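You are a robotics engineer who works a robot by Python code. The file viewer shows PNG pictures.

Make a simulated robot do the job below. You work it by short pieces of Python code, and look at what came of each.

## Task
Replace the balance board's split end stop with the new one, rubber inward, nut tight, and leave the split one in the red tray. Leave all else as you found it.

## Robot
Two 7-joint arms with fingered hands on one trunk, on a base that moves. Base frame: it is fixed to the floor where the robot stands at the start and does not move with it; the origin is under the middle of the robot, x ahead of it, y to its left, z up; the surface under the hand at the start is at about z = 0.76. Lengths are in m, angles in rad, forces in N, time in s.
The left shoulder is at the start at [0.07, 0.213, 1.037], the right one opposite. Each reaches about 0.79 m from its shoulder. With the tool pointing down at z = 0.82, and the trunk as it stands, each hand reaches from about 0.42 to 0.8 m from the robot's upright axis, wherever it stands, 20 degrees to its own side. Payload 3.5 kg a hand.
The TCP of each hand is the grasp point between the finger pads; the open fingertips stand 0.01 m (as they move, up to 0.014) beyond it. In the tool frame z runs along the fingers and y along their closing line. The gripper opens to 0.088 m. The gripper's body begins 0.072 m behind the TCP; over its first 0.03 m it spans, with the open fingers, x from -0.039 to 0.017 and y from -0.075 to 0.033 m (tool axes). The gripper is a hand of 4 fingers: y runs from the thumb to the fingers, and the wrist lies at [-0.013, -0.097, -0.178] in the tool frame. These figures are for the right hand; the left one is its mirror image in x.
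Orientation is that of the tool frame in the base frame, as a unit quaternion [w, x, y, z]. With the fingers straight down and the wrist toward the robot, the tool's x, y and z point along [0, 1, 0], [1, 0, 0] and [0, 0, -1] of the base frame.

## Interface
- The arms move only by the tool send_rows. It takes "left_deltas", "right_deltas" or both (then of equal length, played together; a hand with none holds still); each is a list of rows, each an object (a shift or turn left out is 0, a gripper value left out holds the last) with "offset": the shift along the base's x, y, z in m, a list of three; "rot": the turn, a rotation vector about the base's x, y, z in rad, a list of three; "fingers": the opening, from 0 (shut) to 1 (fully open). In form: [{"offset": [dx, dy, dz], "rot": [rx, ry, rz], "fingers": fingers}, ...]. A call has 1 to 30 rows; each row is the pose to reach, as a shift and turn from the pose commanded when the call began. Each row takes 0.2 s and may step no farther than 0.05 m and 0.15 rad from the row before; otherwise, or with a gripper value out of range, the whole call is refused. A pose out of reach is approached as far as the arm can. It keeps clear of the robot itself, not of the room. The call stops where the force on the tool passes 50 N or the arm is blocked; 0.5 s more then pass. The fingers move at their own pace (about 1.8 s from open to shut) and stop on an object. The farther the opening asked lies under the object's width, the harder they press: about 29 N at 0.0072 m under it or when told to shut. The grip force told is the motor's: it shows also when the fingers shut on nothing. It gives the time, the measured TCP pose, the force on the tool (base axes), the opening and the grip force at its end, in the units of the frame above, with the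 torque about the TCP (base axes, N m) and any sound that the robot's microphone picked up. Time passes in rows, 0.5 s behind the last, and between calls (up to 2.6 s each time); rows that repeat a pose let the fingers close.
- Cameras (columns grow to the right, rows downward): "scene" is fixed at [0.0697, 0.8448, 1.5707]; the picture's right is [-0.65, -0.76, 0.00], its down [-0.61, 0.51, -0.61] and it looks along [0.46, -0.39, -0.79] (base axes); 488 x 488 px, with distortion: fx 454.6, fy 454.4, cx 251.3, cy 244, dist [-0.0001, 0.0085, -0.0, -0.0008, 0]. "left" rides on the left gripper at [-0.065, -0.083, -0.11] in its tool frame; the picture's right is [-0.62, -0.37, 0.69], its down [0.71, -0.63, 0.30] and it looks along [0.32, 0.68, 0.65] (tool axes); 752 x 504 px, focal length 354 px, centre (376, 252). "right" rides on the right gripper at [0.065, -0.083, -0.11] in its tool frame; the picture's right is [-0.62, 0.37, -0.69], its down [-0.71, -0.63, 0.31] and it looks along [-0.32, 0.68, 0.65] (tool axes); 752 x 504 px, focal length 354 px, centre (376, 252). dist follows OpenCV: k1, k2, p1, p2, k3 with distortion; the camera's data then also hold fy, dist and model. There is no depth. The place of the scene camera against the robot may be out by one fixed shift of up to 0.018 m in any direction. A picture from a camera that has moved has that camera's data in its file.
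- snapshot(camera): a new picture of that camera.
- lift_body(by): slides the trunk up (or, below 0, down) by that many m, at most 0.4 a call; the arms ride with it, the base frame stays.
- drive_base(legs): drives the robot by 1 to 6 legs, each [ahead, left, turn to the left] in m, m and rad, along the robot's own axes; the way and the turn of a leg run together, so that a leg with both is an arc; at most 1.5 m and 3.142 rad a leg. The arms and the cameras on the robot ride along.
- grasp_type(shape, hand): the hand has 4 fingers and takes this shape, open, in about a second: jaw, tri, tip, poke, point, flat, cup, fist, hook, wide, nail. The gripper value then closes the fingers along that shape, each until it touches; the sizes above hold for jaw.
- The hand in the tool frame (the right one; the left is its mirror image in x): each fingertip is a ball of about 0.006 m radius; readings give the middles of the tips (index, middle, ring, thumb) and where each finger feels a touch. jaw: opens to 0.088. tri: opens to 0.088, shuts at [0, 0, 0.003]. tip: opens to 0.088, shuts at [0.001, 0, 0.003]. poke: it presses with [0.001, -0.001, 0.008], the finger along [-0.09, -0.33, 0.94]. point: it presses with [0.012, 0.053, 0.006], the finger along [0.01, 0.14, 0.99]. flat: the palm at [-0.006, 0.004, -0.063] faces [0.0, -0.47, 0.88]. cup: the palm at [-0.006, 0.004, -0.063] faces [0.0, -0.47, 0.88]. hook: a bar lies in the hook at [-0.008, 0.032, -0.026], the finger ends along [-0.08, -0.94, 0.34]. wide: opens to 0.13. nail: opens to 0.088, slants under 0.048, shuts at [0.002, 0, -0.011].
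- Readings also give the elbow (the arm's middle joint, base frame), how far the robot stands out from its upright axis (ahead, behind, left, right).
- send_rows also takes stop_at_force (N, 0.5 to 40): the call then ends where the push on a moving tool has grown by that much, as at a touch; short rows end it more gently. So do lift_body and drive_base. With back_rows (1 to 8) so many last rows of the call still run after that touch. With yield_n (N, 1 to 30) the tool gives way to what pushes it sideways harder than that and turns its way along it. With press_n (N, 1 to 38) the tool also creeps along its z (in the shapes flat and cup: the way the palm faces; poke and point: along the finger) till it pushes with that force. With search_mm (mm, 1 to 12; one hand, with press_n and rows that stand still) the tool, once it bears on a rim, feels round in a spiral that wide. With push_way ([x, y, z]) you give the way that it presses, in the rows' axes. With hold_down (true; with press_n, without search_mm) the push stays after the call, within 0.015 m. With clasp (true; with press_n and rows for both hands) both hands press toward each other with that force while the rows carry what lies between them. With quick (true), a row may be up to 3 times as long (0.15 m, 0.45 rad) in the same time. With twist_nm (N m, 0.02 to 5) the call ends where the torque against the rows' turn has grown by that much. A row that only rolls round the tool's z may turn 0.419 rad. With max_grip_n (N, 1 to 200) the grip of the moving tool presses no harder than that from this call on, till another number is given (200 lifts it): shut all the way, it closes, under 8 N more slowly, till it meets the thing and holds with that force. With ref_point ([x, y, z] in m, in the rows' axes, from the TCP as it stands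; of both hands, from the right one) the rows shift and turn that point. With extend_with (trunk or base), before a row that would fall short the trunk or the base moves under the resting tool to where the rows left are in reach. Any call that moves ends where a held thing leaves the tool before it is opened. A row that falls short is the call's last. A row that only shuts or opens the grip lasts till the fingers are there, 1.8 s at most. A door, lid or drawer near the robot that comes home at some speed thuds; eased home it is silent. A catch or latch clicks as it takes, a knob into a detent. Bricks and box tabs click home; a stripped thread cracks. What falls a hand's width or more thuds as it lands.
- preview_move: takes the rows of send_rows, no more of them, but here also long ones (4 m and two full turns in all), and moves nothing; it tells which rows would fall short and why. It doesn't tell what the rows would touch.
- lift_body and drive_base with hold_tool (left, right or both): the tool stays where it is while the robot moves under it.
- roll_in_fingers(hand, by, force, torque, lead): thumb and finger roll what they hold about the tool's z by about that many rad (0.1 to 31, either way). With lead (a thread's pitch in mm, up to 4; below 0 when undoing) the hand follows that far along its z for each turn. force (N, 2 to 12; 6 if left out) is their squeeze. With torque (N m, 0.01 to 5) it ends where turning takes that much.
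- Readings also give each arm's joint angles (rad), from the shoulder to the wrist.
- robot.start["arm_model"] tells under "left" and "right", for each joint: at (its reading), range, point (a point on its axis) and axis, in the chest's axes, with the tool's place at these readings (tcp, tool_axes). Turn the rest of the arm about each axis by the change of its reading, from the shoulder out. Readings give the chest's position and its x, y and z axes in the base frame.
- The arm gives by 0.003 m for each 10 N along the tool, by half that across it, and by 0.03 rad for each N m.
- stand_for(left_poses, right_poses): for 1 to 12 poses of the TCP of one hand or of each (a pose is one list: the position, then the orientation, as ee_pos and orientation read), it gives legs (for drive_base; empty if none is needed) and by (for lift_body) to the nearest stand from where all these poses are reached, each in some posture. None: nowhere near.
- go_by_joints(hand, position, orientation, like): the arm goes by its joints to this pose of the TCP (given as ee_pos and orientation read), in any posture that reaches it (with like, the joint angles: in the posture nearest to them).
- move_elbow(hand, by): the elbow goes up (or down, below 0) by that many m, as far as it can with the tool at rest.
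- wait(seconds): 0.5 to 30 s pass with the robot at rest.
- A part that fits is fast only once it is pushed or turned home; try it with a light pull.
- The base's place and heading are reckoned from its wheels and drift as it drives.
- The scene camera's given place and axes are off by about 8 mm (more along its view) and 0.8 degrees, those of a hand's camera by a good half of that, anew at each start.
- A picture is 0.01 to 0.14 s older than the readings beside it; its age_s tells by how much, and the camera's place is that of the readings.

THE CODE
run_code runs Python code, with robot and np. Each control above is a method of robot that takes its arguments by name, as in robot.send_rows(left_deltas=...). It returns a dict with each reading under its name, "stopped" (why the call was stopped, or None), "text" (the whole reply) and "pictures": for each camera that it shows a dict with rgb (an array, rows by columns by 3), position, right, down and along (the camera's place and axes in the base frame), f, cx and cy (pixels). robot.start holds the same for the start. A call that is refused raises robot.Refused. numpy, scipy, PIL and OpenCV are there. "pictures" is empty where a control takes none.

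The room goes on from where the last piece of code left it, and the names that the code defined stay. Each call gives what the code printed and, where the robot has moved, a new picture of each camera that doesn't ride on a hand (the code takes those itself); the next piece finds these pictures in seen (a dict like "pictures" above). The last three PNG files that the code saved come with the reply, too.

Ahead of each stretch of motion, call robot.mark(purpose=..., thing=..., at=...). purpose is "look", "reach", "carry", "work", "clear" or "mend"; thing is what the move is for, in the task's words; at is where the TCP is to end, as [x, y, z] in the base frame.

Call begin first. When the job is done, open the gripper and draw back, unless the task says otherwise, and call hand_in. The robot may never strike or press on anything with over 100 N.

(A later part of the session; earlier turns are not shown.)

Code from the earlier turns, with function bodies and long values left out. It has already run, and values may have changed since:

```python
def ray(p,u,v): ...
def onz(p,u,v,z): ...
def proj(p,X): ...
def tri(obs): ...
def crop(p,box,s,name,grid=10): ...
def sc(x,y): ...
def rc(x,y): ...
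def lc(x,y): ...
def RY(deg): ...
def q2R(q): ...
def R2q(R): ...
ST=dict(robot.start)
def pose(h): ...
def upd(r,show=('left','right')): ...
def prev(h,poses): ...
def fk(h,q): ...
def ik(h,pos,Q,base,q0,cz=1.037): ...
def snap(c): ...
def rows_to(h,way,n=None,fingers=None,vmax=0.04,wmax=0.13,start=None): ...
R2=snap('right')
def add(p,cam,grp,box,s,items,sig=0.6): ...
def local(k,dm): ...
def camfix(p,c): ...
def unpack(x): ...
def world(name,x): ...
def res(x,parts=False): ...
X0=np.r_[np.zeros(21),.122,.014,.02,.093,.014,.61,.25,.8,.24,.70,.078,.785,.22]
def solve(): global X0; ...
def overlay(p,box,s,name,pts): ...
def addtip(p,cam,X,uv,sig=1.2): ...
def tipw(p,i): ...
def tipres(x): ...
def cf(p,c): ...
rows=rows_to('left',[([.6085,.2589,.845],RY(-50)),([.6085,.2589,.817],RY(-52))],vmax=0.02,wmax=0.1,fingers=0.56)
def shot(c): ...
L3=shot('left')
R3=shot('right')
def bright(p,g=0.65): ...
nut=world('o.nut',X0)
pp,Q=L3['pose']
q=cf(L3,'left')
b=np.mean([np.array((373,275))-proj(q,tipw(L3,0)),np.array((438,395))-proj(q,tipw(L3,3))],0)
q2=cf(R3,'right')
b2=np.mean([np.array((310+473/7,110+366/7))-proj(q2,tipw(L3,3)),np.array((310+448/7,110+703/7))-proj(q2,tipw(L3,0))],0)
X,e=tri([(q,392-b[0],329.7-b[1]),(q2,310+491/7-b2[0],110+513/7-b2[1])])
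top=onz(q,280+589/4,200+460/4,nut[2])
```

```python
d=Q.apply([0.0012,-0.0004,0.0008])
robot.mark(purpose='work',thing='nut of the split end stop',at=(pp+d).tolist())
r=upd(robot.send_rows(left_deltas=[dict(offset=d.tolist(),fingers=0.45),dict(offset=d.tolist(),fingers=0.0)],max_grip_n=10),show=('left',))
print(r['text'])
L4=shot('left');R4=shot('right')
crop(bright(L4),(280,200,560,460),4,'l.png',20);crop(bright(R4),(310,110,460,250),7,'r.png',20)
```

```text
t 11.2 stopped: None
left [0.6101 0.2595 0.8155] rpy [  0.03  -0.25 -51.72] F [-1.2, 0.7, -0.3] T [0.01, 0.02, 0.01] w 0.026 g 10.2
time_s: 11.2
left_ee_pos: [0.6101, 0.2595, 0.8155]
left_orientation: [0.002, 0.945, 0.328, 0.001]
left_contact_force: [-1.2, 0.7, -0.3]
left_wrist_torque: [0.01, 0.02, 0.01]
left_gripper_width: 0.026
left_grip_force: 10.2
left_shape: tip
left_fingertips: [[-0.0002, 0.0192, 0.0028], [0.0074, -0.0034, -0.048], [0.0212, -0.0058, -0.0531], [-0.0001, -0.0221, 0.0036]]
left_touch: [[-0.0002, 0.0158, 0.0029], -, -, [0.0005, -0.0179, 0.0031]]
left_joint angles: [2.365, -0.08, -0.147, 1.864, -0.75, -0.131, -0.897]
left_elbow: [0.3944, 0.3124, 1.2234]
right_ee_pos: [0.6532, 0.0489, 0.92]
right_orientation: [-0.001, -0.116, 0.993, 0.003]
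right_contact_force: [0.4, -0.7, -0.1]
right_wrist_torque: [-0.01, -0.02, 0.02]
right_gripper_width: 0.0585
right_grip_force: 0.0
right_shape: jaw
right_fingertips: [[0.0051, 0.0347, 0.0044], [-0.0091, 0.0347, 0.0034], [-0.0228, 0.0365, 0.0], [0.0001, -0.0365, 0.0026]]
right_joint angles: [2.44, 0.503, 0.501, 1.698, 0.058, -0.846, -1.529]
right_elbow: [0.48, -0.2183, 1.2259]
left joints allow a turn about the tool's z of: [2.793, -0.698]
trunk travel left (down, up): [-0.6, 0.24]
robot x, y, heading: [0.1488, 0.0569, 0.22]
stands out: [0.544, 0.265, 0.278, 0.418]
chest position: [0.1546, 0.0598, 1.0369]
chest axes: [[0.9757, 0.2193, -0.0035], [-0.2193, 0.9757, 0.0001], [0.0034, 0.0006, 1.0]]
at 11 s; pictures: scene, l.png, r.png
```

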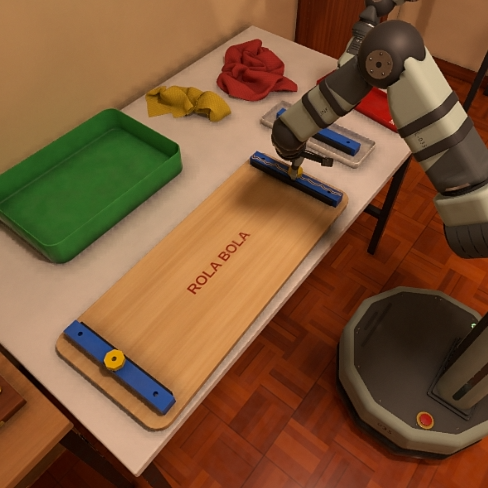

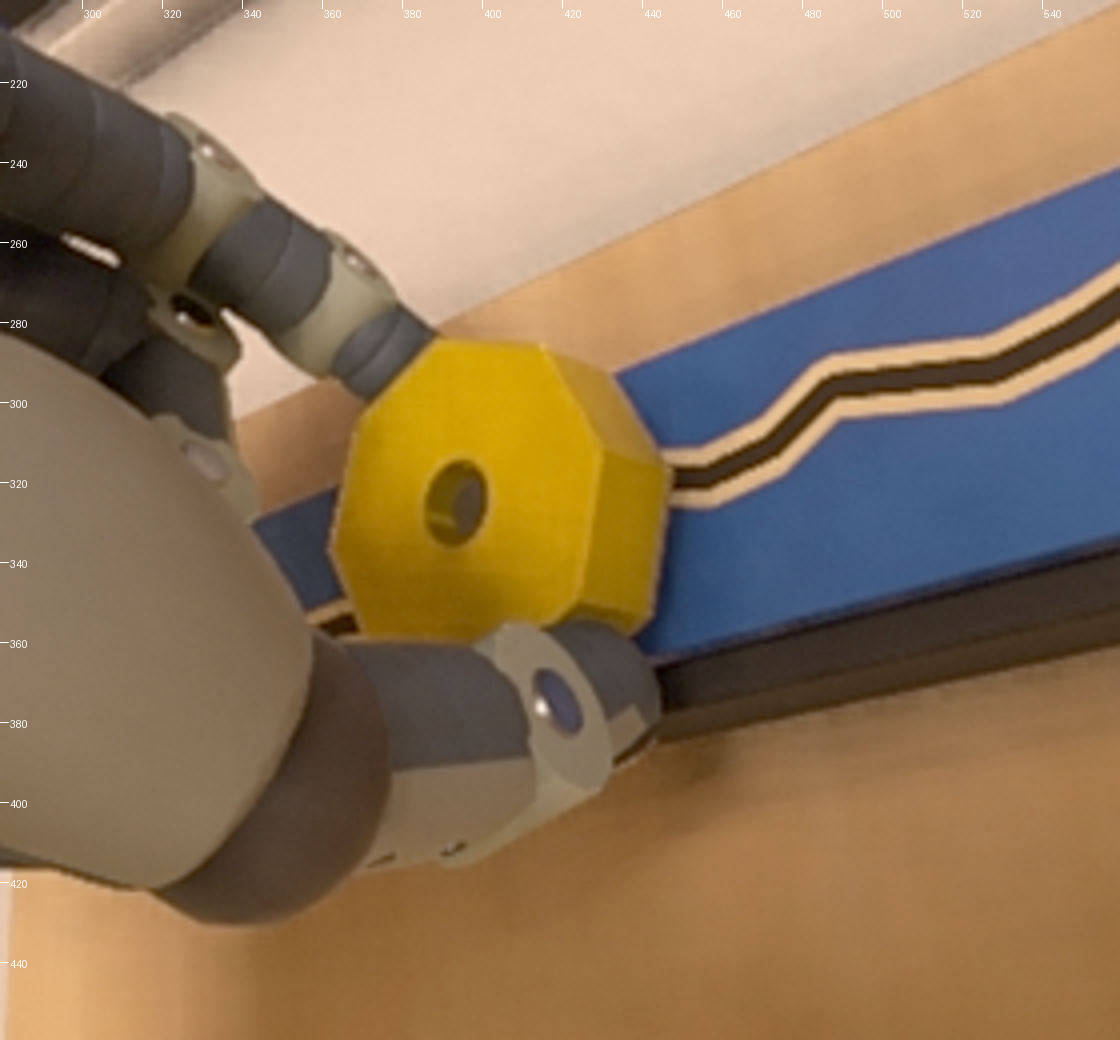

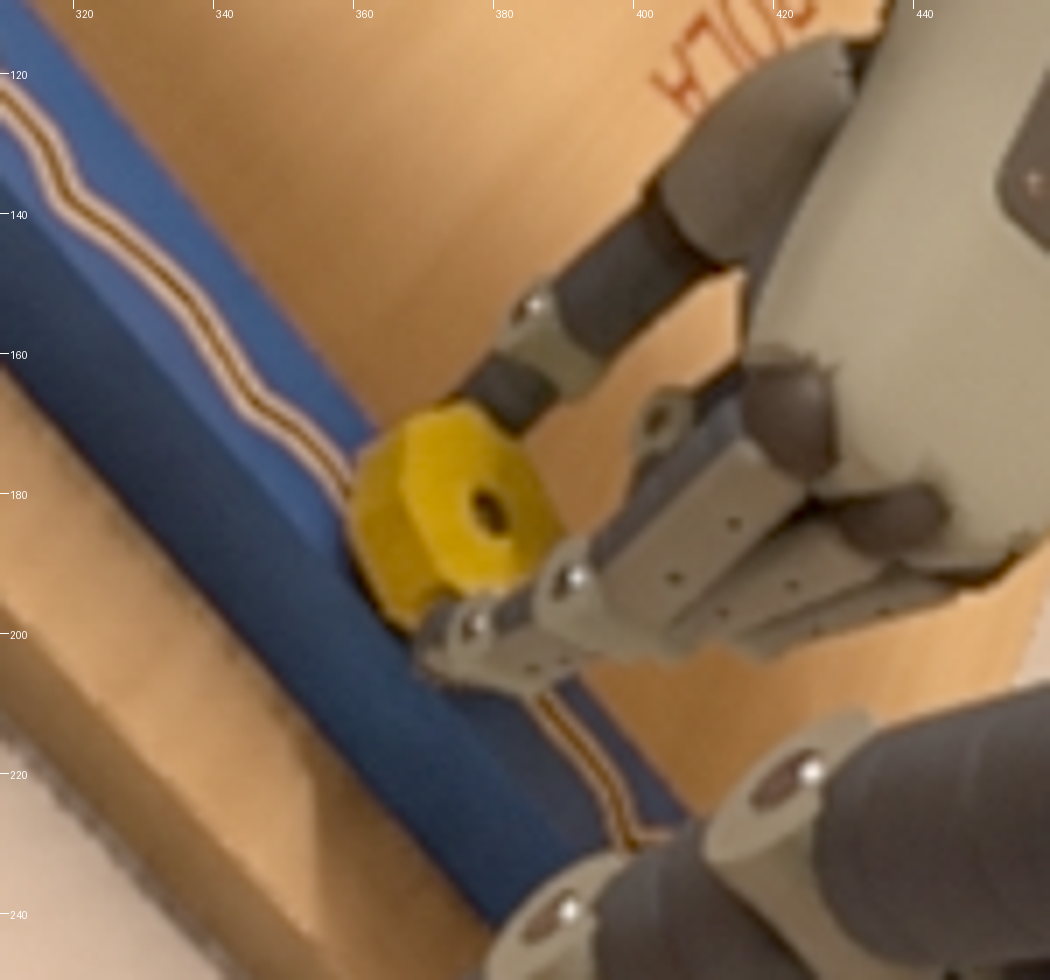

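```python
r=upd(robot.roll_in_fingers(hand='left',by=-6.28,force=10,lead=-1.0),show=('left',))
print(r['text'][:1500]); print([k for k in r.keys() if k not in robot.start])
L5=shot('left');R5=shot('right')
crop(bright(L5),(280,200,560,460),4,'l.png',20);crop(bright(R5),(310,110,460,250),7,'r.png',20)
```

```text
t 60.9 stopped: None
left [0.6087 0.2614 0.8183] rpy [  0.     0.   -51.83] F [-0.3, -0.1, 0.2] T [-0.03, 0.05, -0.02] w 0.0372 g 0.1
time_s: 60.9
left_ee_pos: [0.6087, 0.2614, 0.8183]
left_orientation: [0.0, 0.945, 0.327, 0.0]
left_contact_force: [-0.3, -0.1, 0.2]
left_mean force: [-0.19, -0.27, -0.54]
left_wrist_torque: [-0.03, 0.05, -0.02]
left_gripper_width: 0.0372
left_grip_force: 0.1
left_shape: tip
left_fingertips: [[0.0001, 0.0238, 0.0033], [0.0072, -0.0036, -0.0404], [0.0217, -0.0059, -0.047], [-0.0005, -0.0257, 0.0019]]
left_joint angles: [2.372, -0.098, -0.169, 1.864, -0.778, -0.136, -0.888]
left_elbow: [0.3984, 0.3109, 1.2283]
right_ee_pos: [0.6532, 0.0485, 0.9199]
right_orientation: [-0.001, -0.116, 0.993, 0.003]
right_contact_force: [0.3, -0.2, 0.5]
right_mean force: [0.06, 0.12, 0.1]
right_wrist_torque: [-0.03, -0.01, 0.0]
right_gripper_width: 0.0585
right_grip_force: 0.0
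right_shape: jaw
right_fingertips: [[0.0051, 0.0347, 0.0044], [-0.0091, 0.0347, 0.0034], [-0.0228, 0.0365, 0.0], [0.0001, -0.0365, 0.0026]]
right_joint angles: [2.442, 0.503, 0.503, 1.696, 0.058, -0.85, -1.527]
right_elbow: [0.48, -0.2183, 1.2259]
trunk travel left (down, up): [-0.598, 0.242]
robot x, y, heading: [0.1488, 0.0569, 0.22]
stands out: [0.544, 0.265, 0.279, 0.419]
chest position: [0.1552, 0.0588, 1.0346]
chest axes: [[0.9757, 0.2191, -0.0034], [-0.2191, 0.9757, 0.0004], [0.0034, 0.0003, 1.0]]
fingers rolled: -6.283
strokes: 5
['left_mean force', 'right_mean force', 'fingers rolled', 'strokes']
at 61 s; pictures: scene, l.png, r.png
```

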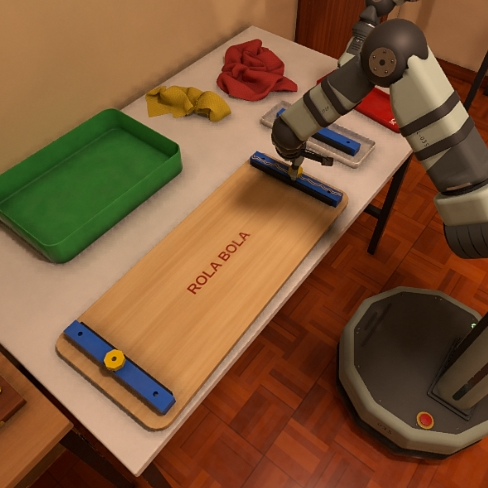

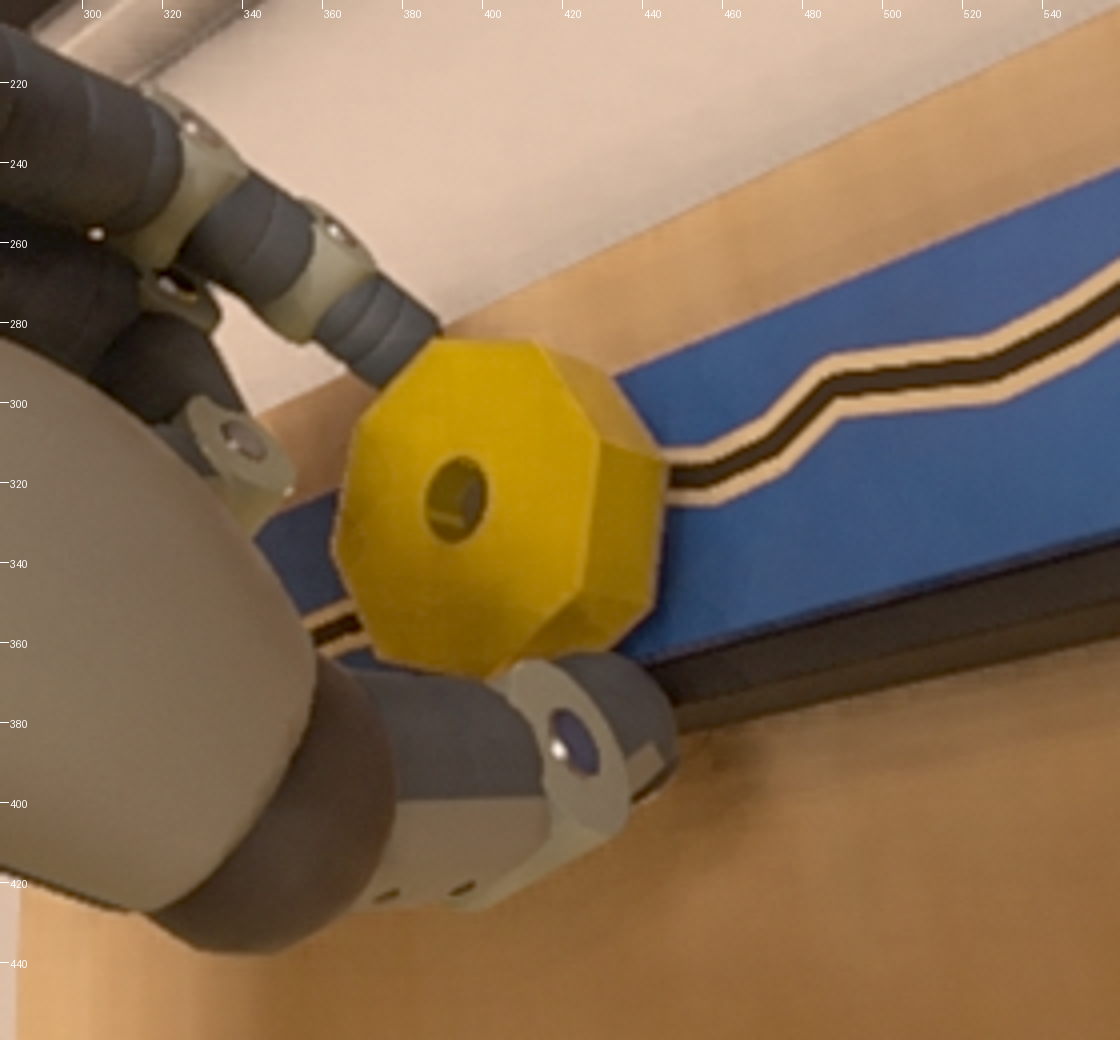

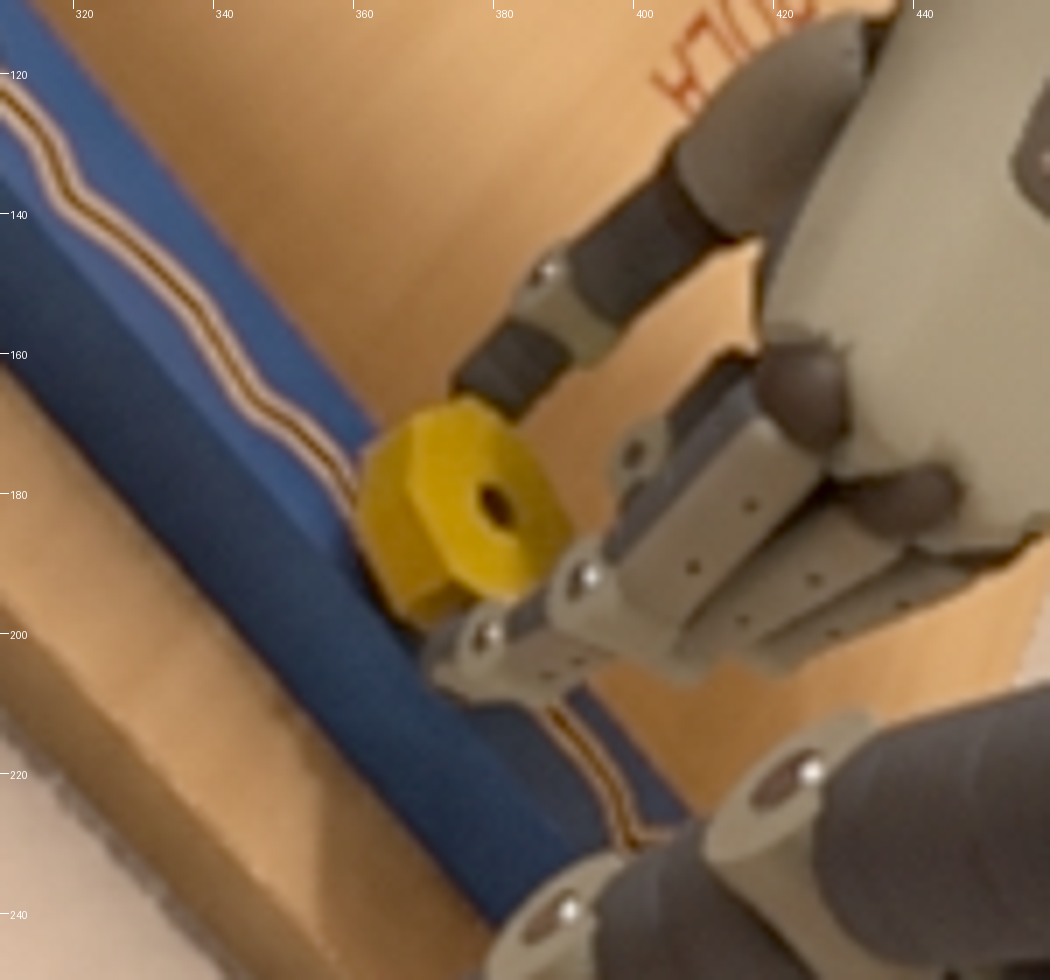

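```python
def darkc(p,uv,rad,ch=0):
    a=p['rgb'][:,:,ch].astype(float); u,v=int(uv[0]),int(uv[1])
    w=a[v-rad:v+rad+1,u-rad:u+rad+1]; hi=np.percentile(w,70); lo=w.min()
    m=np.clip((hi-w)/(hi-lo)-0.35,0,0.4); yy,xx=np.mgrid[v-rad:v+rad+1,u-rad:u+rad+1]
    return np.array([(m*xx).sum()/m.sum()+.5,(m*yy).sum()/m.sum()+.5])
a=[darkc(p,(380,182.5),5) for p in (R2,R3,R4,R5)]; print(a)
q=cf(R2,'right'); J=(proj(q,nut+[0,0,.001])-proj(q,nut)); print(J,(a[3]-np.mean(a[:3],0))@J/(J@J))
# stud depth in left pictures
crop(bright(L4),(378,306,410,342),24,'l.png',5);crop(bright(L5),(378,306,410,342),24,'r.png',5)
q=cf(L4,'left');print(proj(q,nut+[0,0,.001])-proj(q,nut))
```

```text
[array([380.3811, 183.0111]), array([381.0322, 183.0342]), array([380.895 , 183.1739]), array([382.3218, 182.2723])]
[ 0.6855 -0.424 ] 2.1605765151439327
[-1.6663 -0.4396]
at 61 s; pictures: l.png, r.png
```

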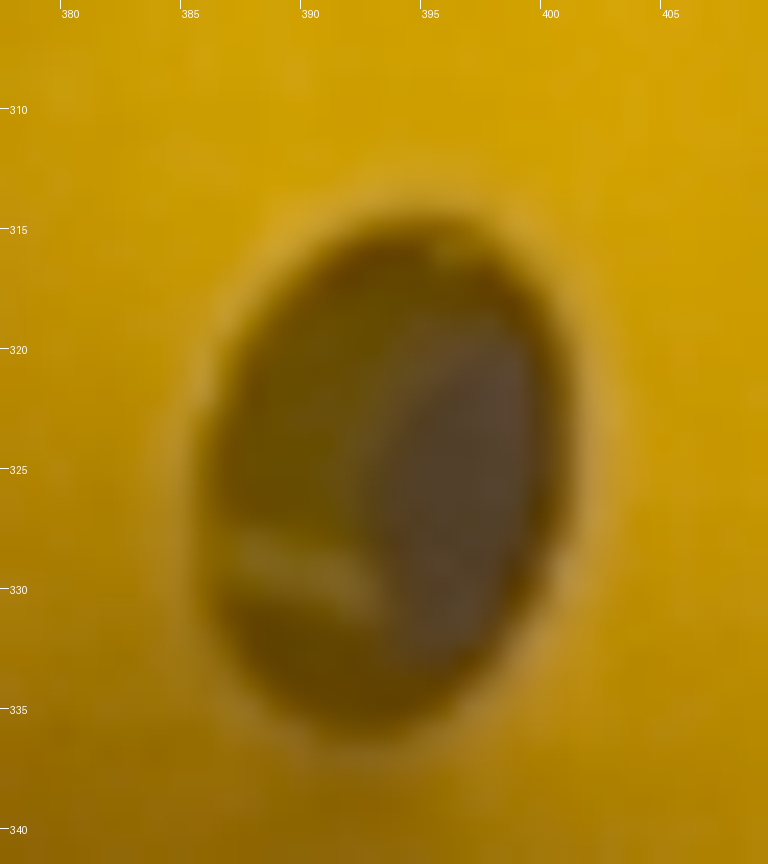

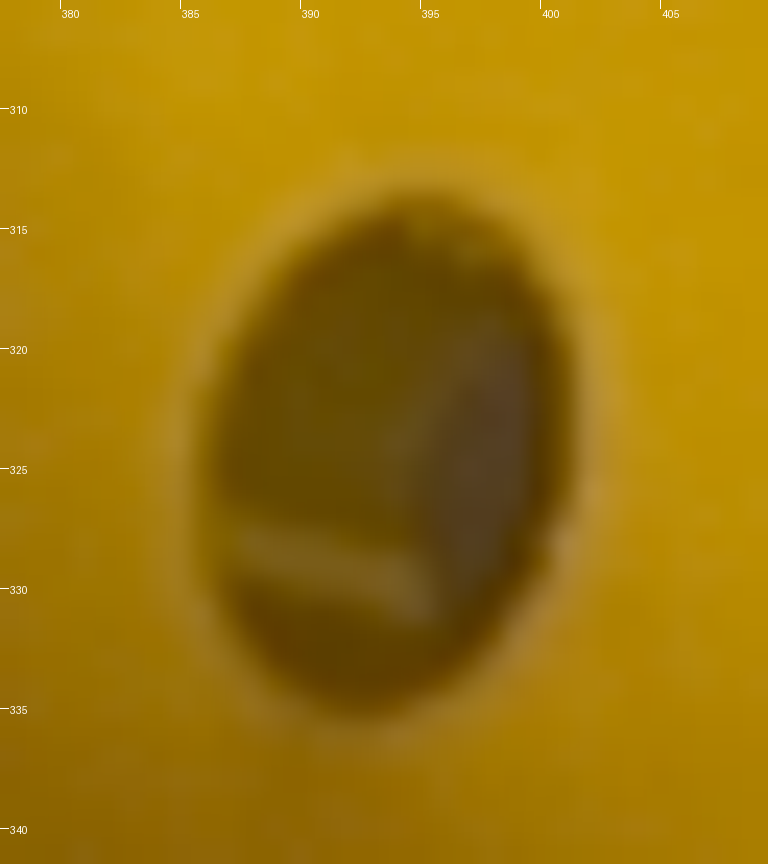

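```python
r=upd(robot.roll_in_fingers(hand='left',by=-31,force=8,lead=-1.5),show=('left',))
print({k:r[k] for k in r.keys() if k not in robot.start}); print(r['text'][-300:])
L6=shot('left');R6=shot('right')
crop(bright(L6),(280,200,560,460),4,'l.png',20);crop(bright(R6),(310,110,460,250),7,'r.png',20)
```

```text
t 131.0 stopped: None
left [0.6072 0.2613 0.8219] rpy [ -0.37   0.29 -41.84] F [-0.2, -0.4, 0.8] T [0.03, 0.0, 0.04] w 0.0348 g 0.0
{'left_mean force': [-0.07, -0.12, -0.24], 'right_mean force': [0.02, -0.09, -0.05], 'fingers rolled': -8.552, 'strokes': 7}
237]
trunk travel left (down, up): [-0.597, 0.243]
robot x, y, heading: [0.1488, 0.0569, 0.22]
stands out: [0.544, 0.265, 0.274, 0.419]
chest position: [0.1551, 0.0587, 1.0344]
chest axes: [[0.9757, 0.2191, -0.0034], [-0.2191, 0.9757, 0.0005], [0.0034, 0.0002, 1.0]]
fingers rolled: -8.552
strokes: 7
at 131 s; pictures: scene, l.png, r.png
```

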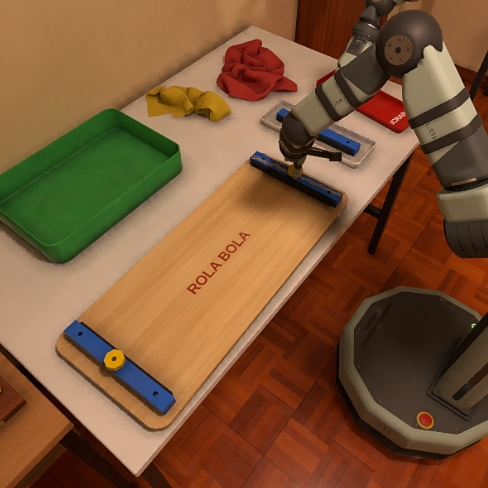

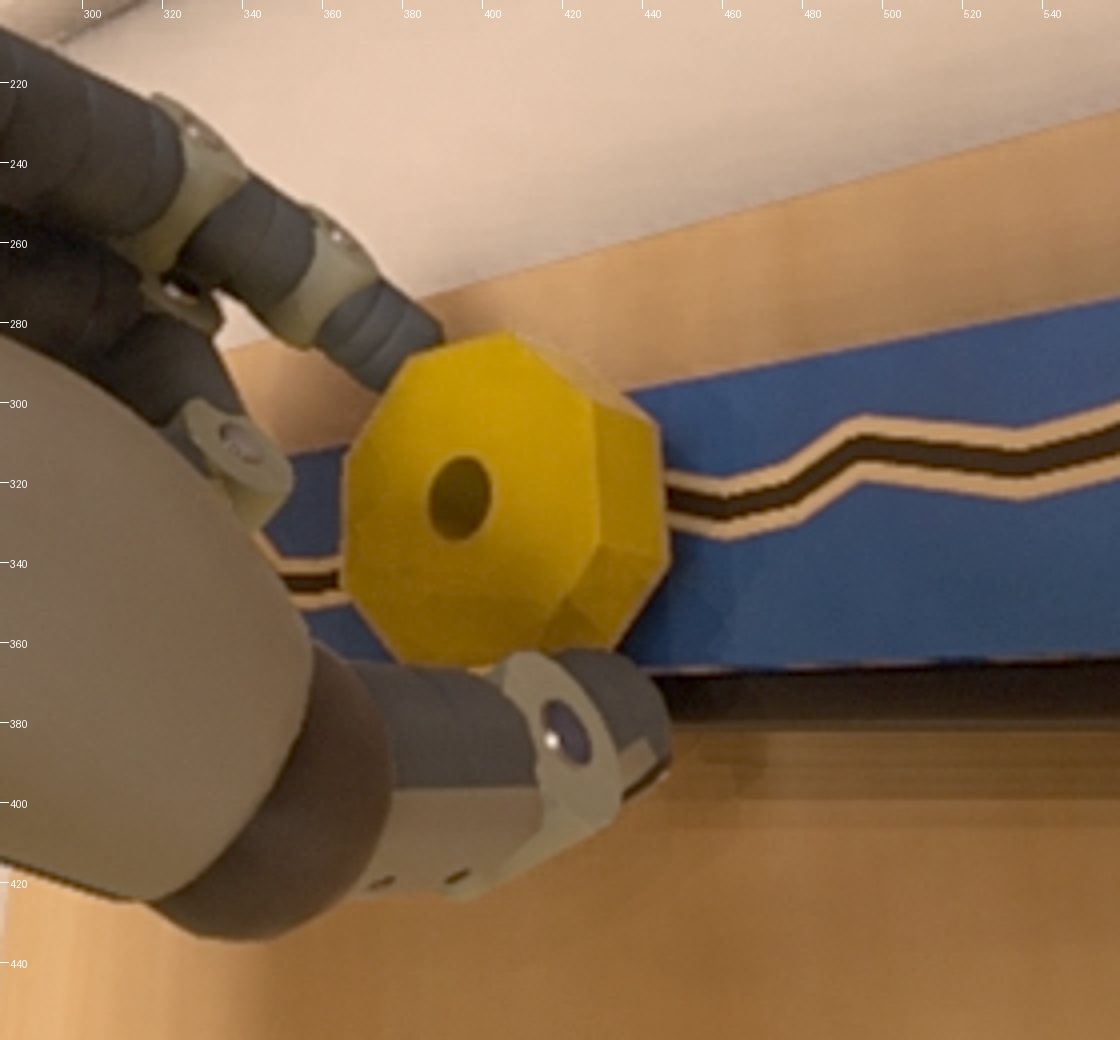

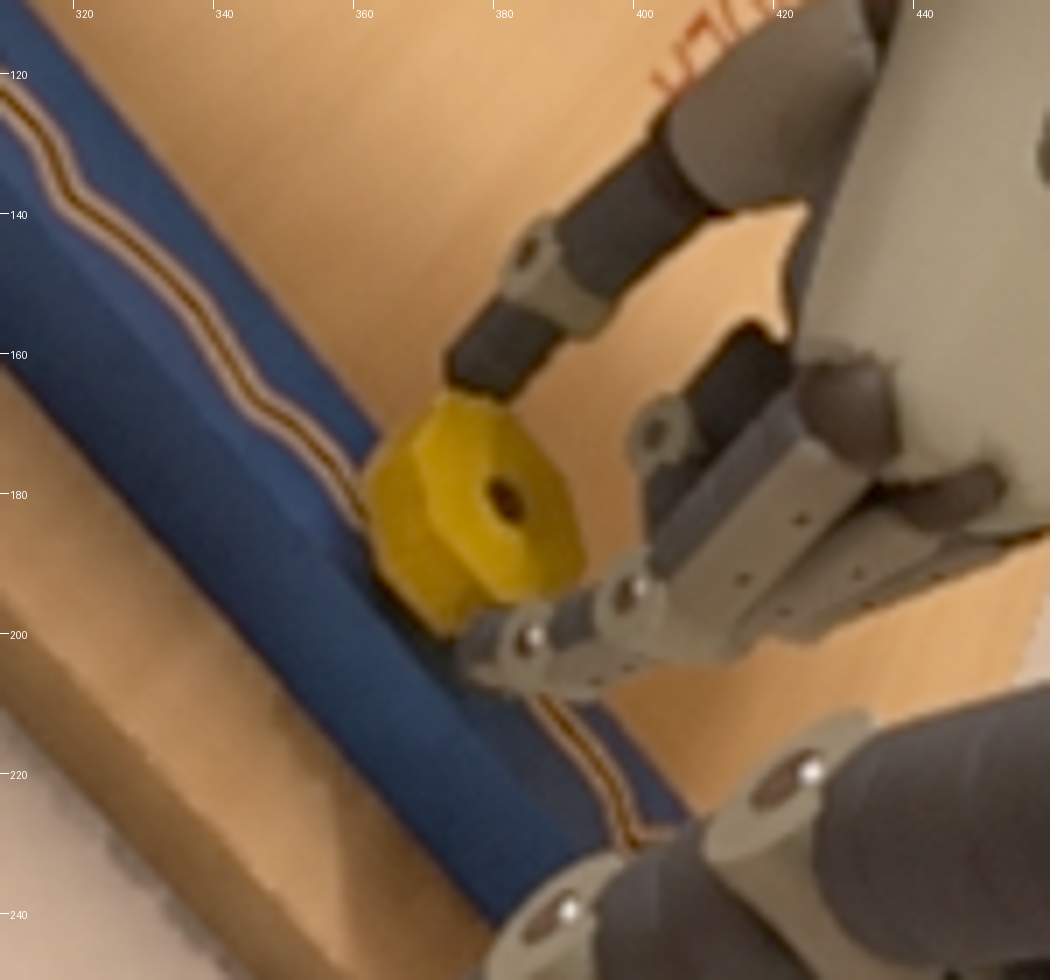

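```python
tot=-6.283-8.552
def rollonce(by,lead,**kw):
    global tot
    r=upd(robot.roll_in_fingers(hand='left',by=by,lead=lead,**kw),show=('left',))
    tot+=r['fingers rolled']
    print({k:r[k] for k in r.keys() if k not in robot.start},'total',tot)
    Lp=shot('left');Rp=shot('right')
    print('hole L',darkc(Lp,(395,324),16),'R',darkc(Rp,(383,181),5))
    crop(bright(Lp),(280,200,560,460),4,'l.png',20);crop(bright(Rp),(310,110,460,250),7,'r.png',20)
    return r,Lp,Rp
r,L7,R7=rollonce(-31,-1.5,force=8)
```

```text
t 194.5 stopped: None
left [0.6094 0.2589 0.8237] rpy [ -1.16  -0.36 -41.73] F [-0.3, 0.9, -0.3] T [0.0, -0.02, 0.0] w 0.0383 g 0.0
{'left_mean force': [0.34, -0.03, -0.32], 'right_mean force': [0.05, 0.04, 0.0], 'fingers rolled': -6.283, 'strokes': 6} total -21.118000000000002
hole L [394.8624 330.4205] R [384.7328 181.23  ]
at 195 s; pictures: scene, l.png, r.png
```

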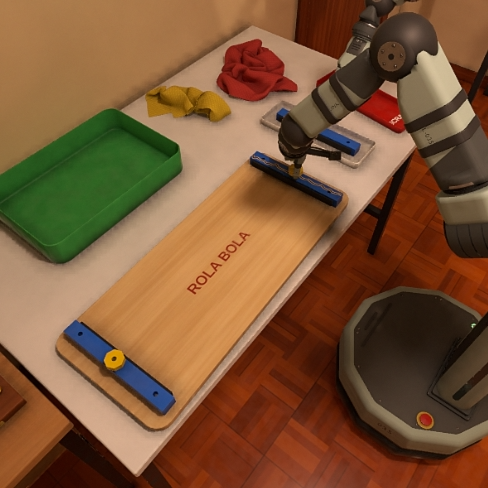

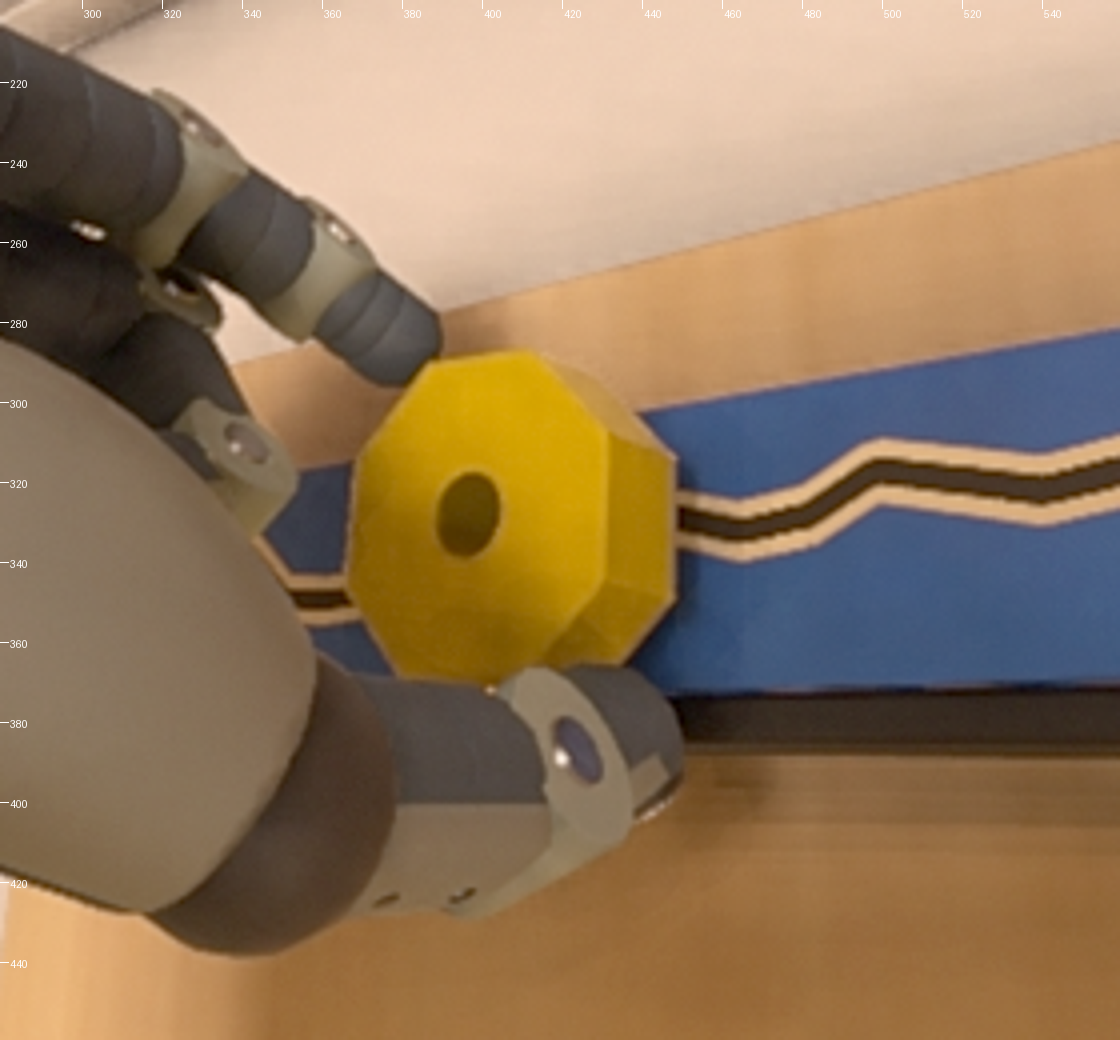

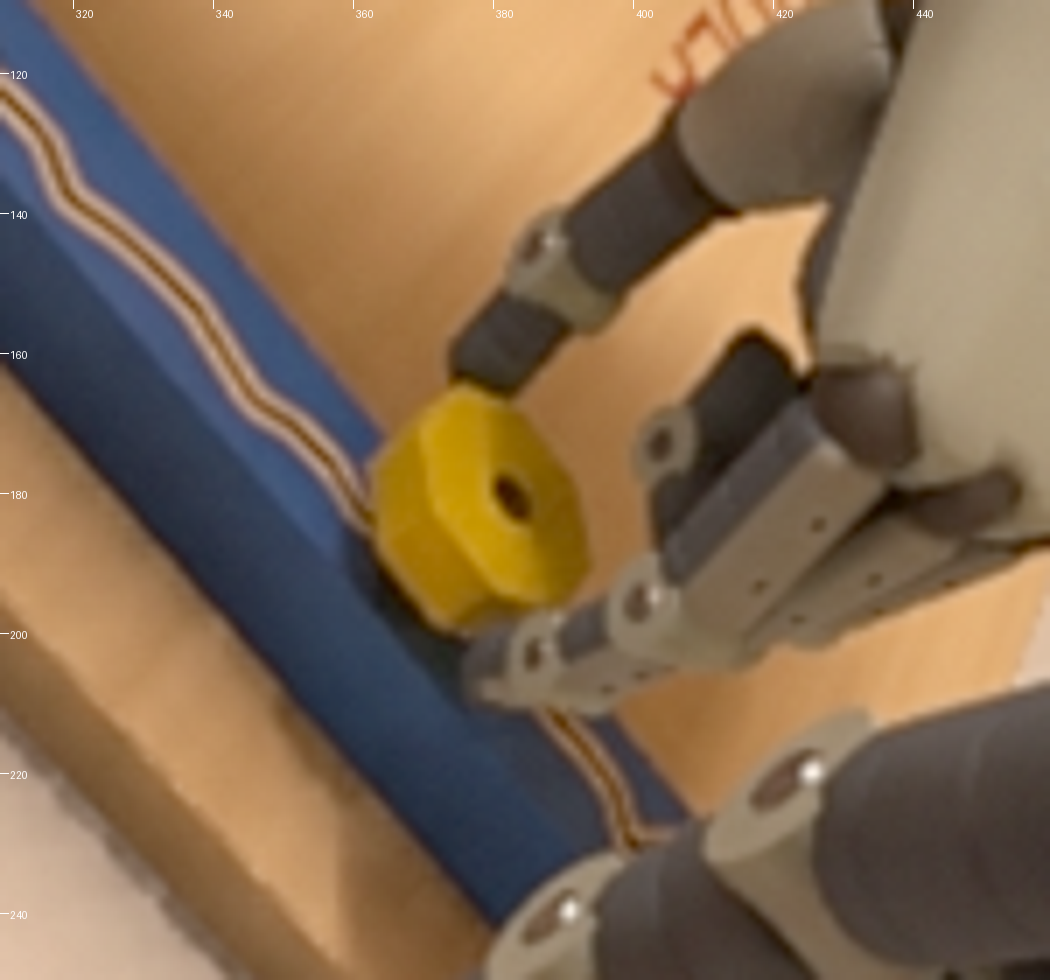

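```python
def nutloc(Lp,Rp,a,b):
    X,e=tri([(cf(Lp,'left'),280+a[0]/4,200+a[1]/4),(cf(Rp,'right'),310+b[0]/7,110+b[1]/7)])
    pp,Q=Lp['pose']; print(X,e,'tool',Q.inv().apply(X-pp)); return X
nutloc(L3,R3,(448,519),(491,513));nutloc(L4,R4,(457,503),(491,513));nutloc(L5,R5,(457,500),(497,506));nutloc(L6,R6,(460,498),(507,501));nutloc(L7,R7,(468,515),(512,497))
print(ST['left_fingertips'])
```

```text
[0.6083 0.26   0.8183] [array([-0.6,  0.2]), array([-0.3, -0.1])] tool [ 0.0011 -0.0007 -0.0011]
[0.6082 0.2602 0.8182] [array([-0.9,  0.3]), array([-0.4, -0.1])] tool [-0.001  -0.0017 -0.0027]
[0.6081 0.2595 0.8201] [array([-0.3,  0.1]), array([-0.1, -0. ])] tool [-0.0016  0.0011 -0.0018]
[0.6086 0.2597 0.8221] [array([ 0.6, -0.1]), array([0.2, 0.1])] tool [-0.0002  0.0021 -0.0002]
[0.6081 0.2608 0.8223] [array([-0.5,  0.1]), array([-0.2, -0. ])] tool [ 0.0006 -0.0022  0.0014]
[[0.0001, 0.025, 0.0037], [0.0075, -0.003, -0.04], [0.0217, -0.0059, -0.047], [0.0007, -0.0273, 0.0038]]
at 195 s; pictures: none, as the robot has not moved
```

```python
def nudge(h,target,Qt=None,**kw):
    p,Q=pose(h); row=dict(offset=(np.array(target)-p).tolist())
    if Qt is not None: row['rot']=(Qt*Q.inv()).as_rotvec().tolist()
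    if 'fingers' in kw: row['fingers']=kw.pop('fingers')
    return upd(robot.send_rows(**{h+'_deltas':[row]},**kw),show=(h,))
robot.mark(purpose='work',thing='nut of the split end stop',at=[0.6085,0.26,0.826])
nudge('left',[0.6087,0.2598,0.8203],RY(-41.7))
r,L8,R8=rollonce(-31,-1.25,force=8)
```

```text
t 195.1 stopped: None
left [0.6073 0.2608 0.8196] rpy [  0.01  -0.26 -41.84] F [0.1, 0.4, -0.1] T [0.0, -0.02, -0.04] w 0.0383 g 0.0
t 236.4 stopped: it has come off its thread and is still held
left [0.6072 0.2607 0.827 ] rpy [ -0.1    0.06 -32.1 ] F [1.9, -0.5, 0.2] T [0.02, -0.03, -0.01] w 0.0279 g 8.0
{'left_touch': [[0.0013, 0.0166, 0.0028], None, None, [-0.0001, -0.0162, 0.0018]], 'fingers rolled': -5.411, 'strokes': 4} total -26.529000000000003
hole L [388.6592 325.2517] R [387.3069 179.3562]
at 236 s; pictures: scene, l.png, r.png
```

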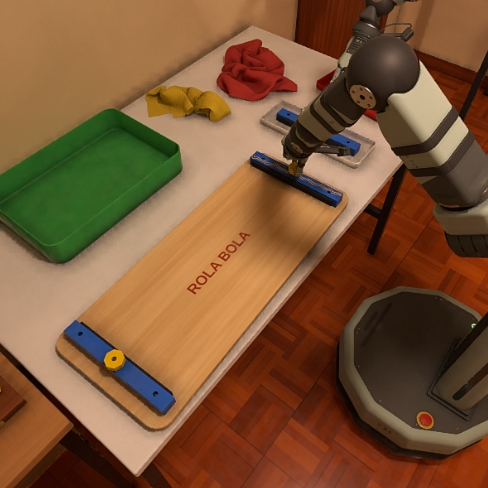

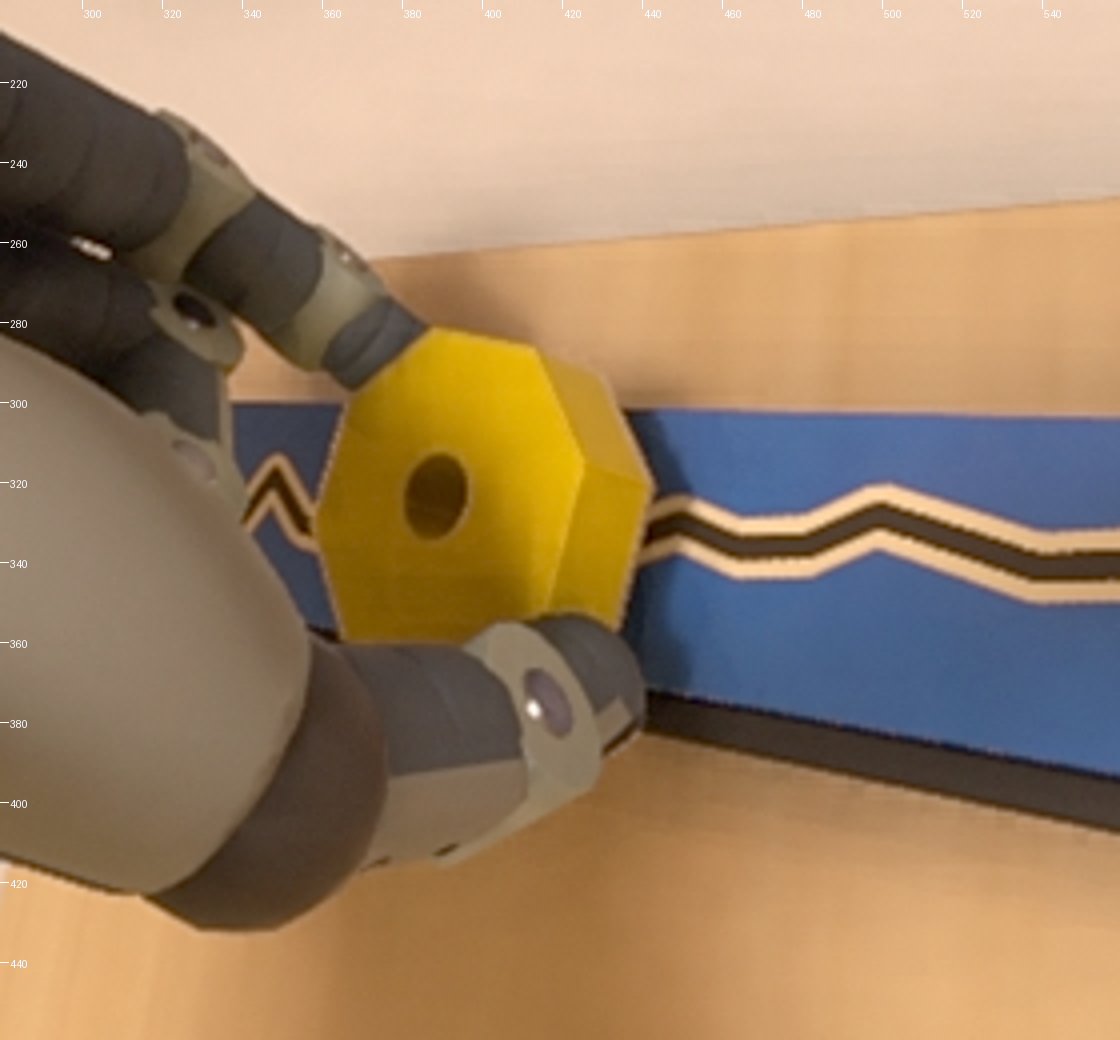

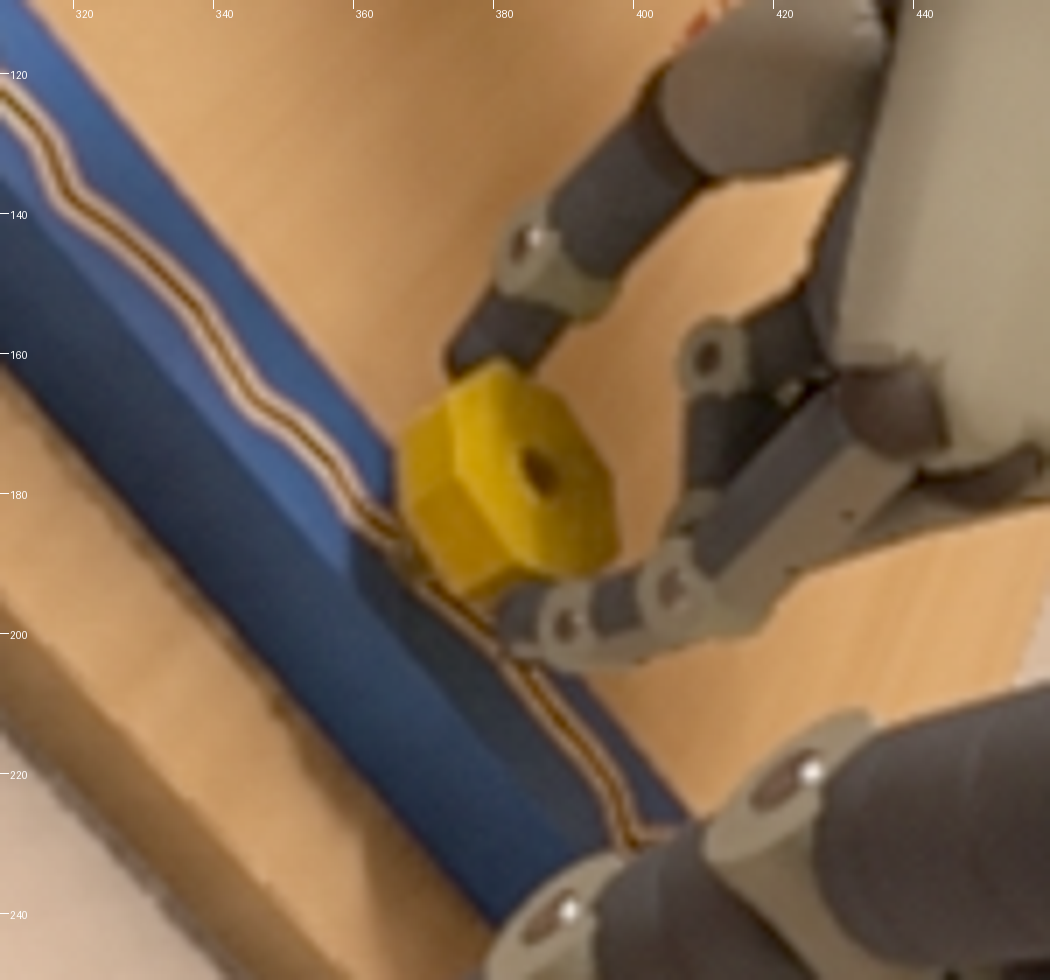

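```python
NUTPOSE=pose('left'); print(nutloc(L8,R8,(436,496),(540,470)))
p,Q=pose('left')
robot.mark(purpose='carry',thing='nut',at=[0.565,0.43,0.87])
up=[dict(offset=[0,0,z]) for z in (0.004,0.010,0.018,0.028)]
r=upd(robot.send_rows(left_deltas=up),show=('left',))
L9=shot('left');R9=shot('right'); print(r.get('left_touch'))
crop(bright(L9),(280,200,560,460),4,'l.png',20);crop(bright(R9),(310,110,460,250),7,'r.png',20)
```

```text
[0.6071 0.2597 0.8296] [array([-0.5,  0. ]), array([-0.2, -0. ])] tool [-0.001   0.0004 -0.0026]
[0.6071 0.2597 0.8296]
t 237.6 stopped: None
left [0.6065 0.2605 0.8546] rpy [ -0.1    0.06 -32.1 ] F [-0.6, -0.2, 0.0] T [0.01, -0.01, -0.01] w 0.027 g 10.0
[[0.0016, 0.0162, 0.0041], None, None, [0.0004, -0.0166, 0.0037]]
at 238 s; pictures: scene, l.png, r.png
```

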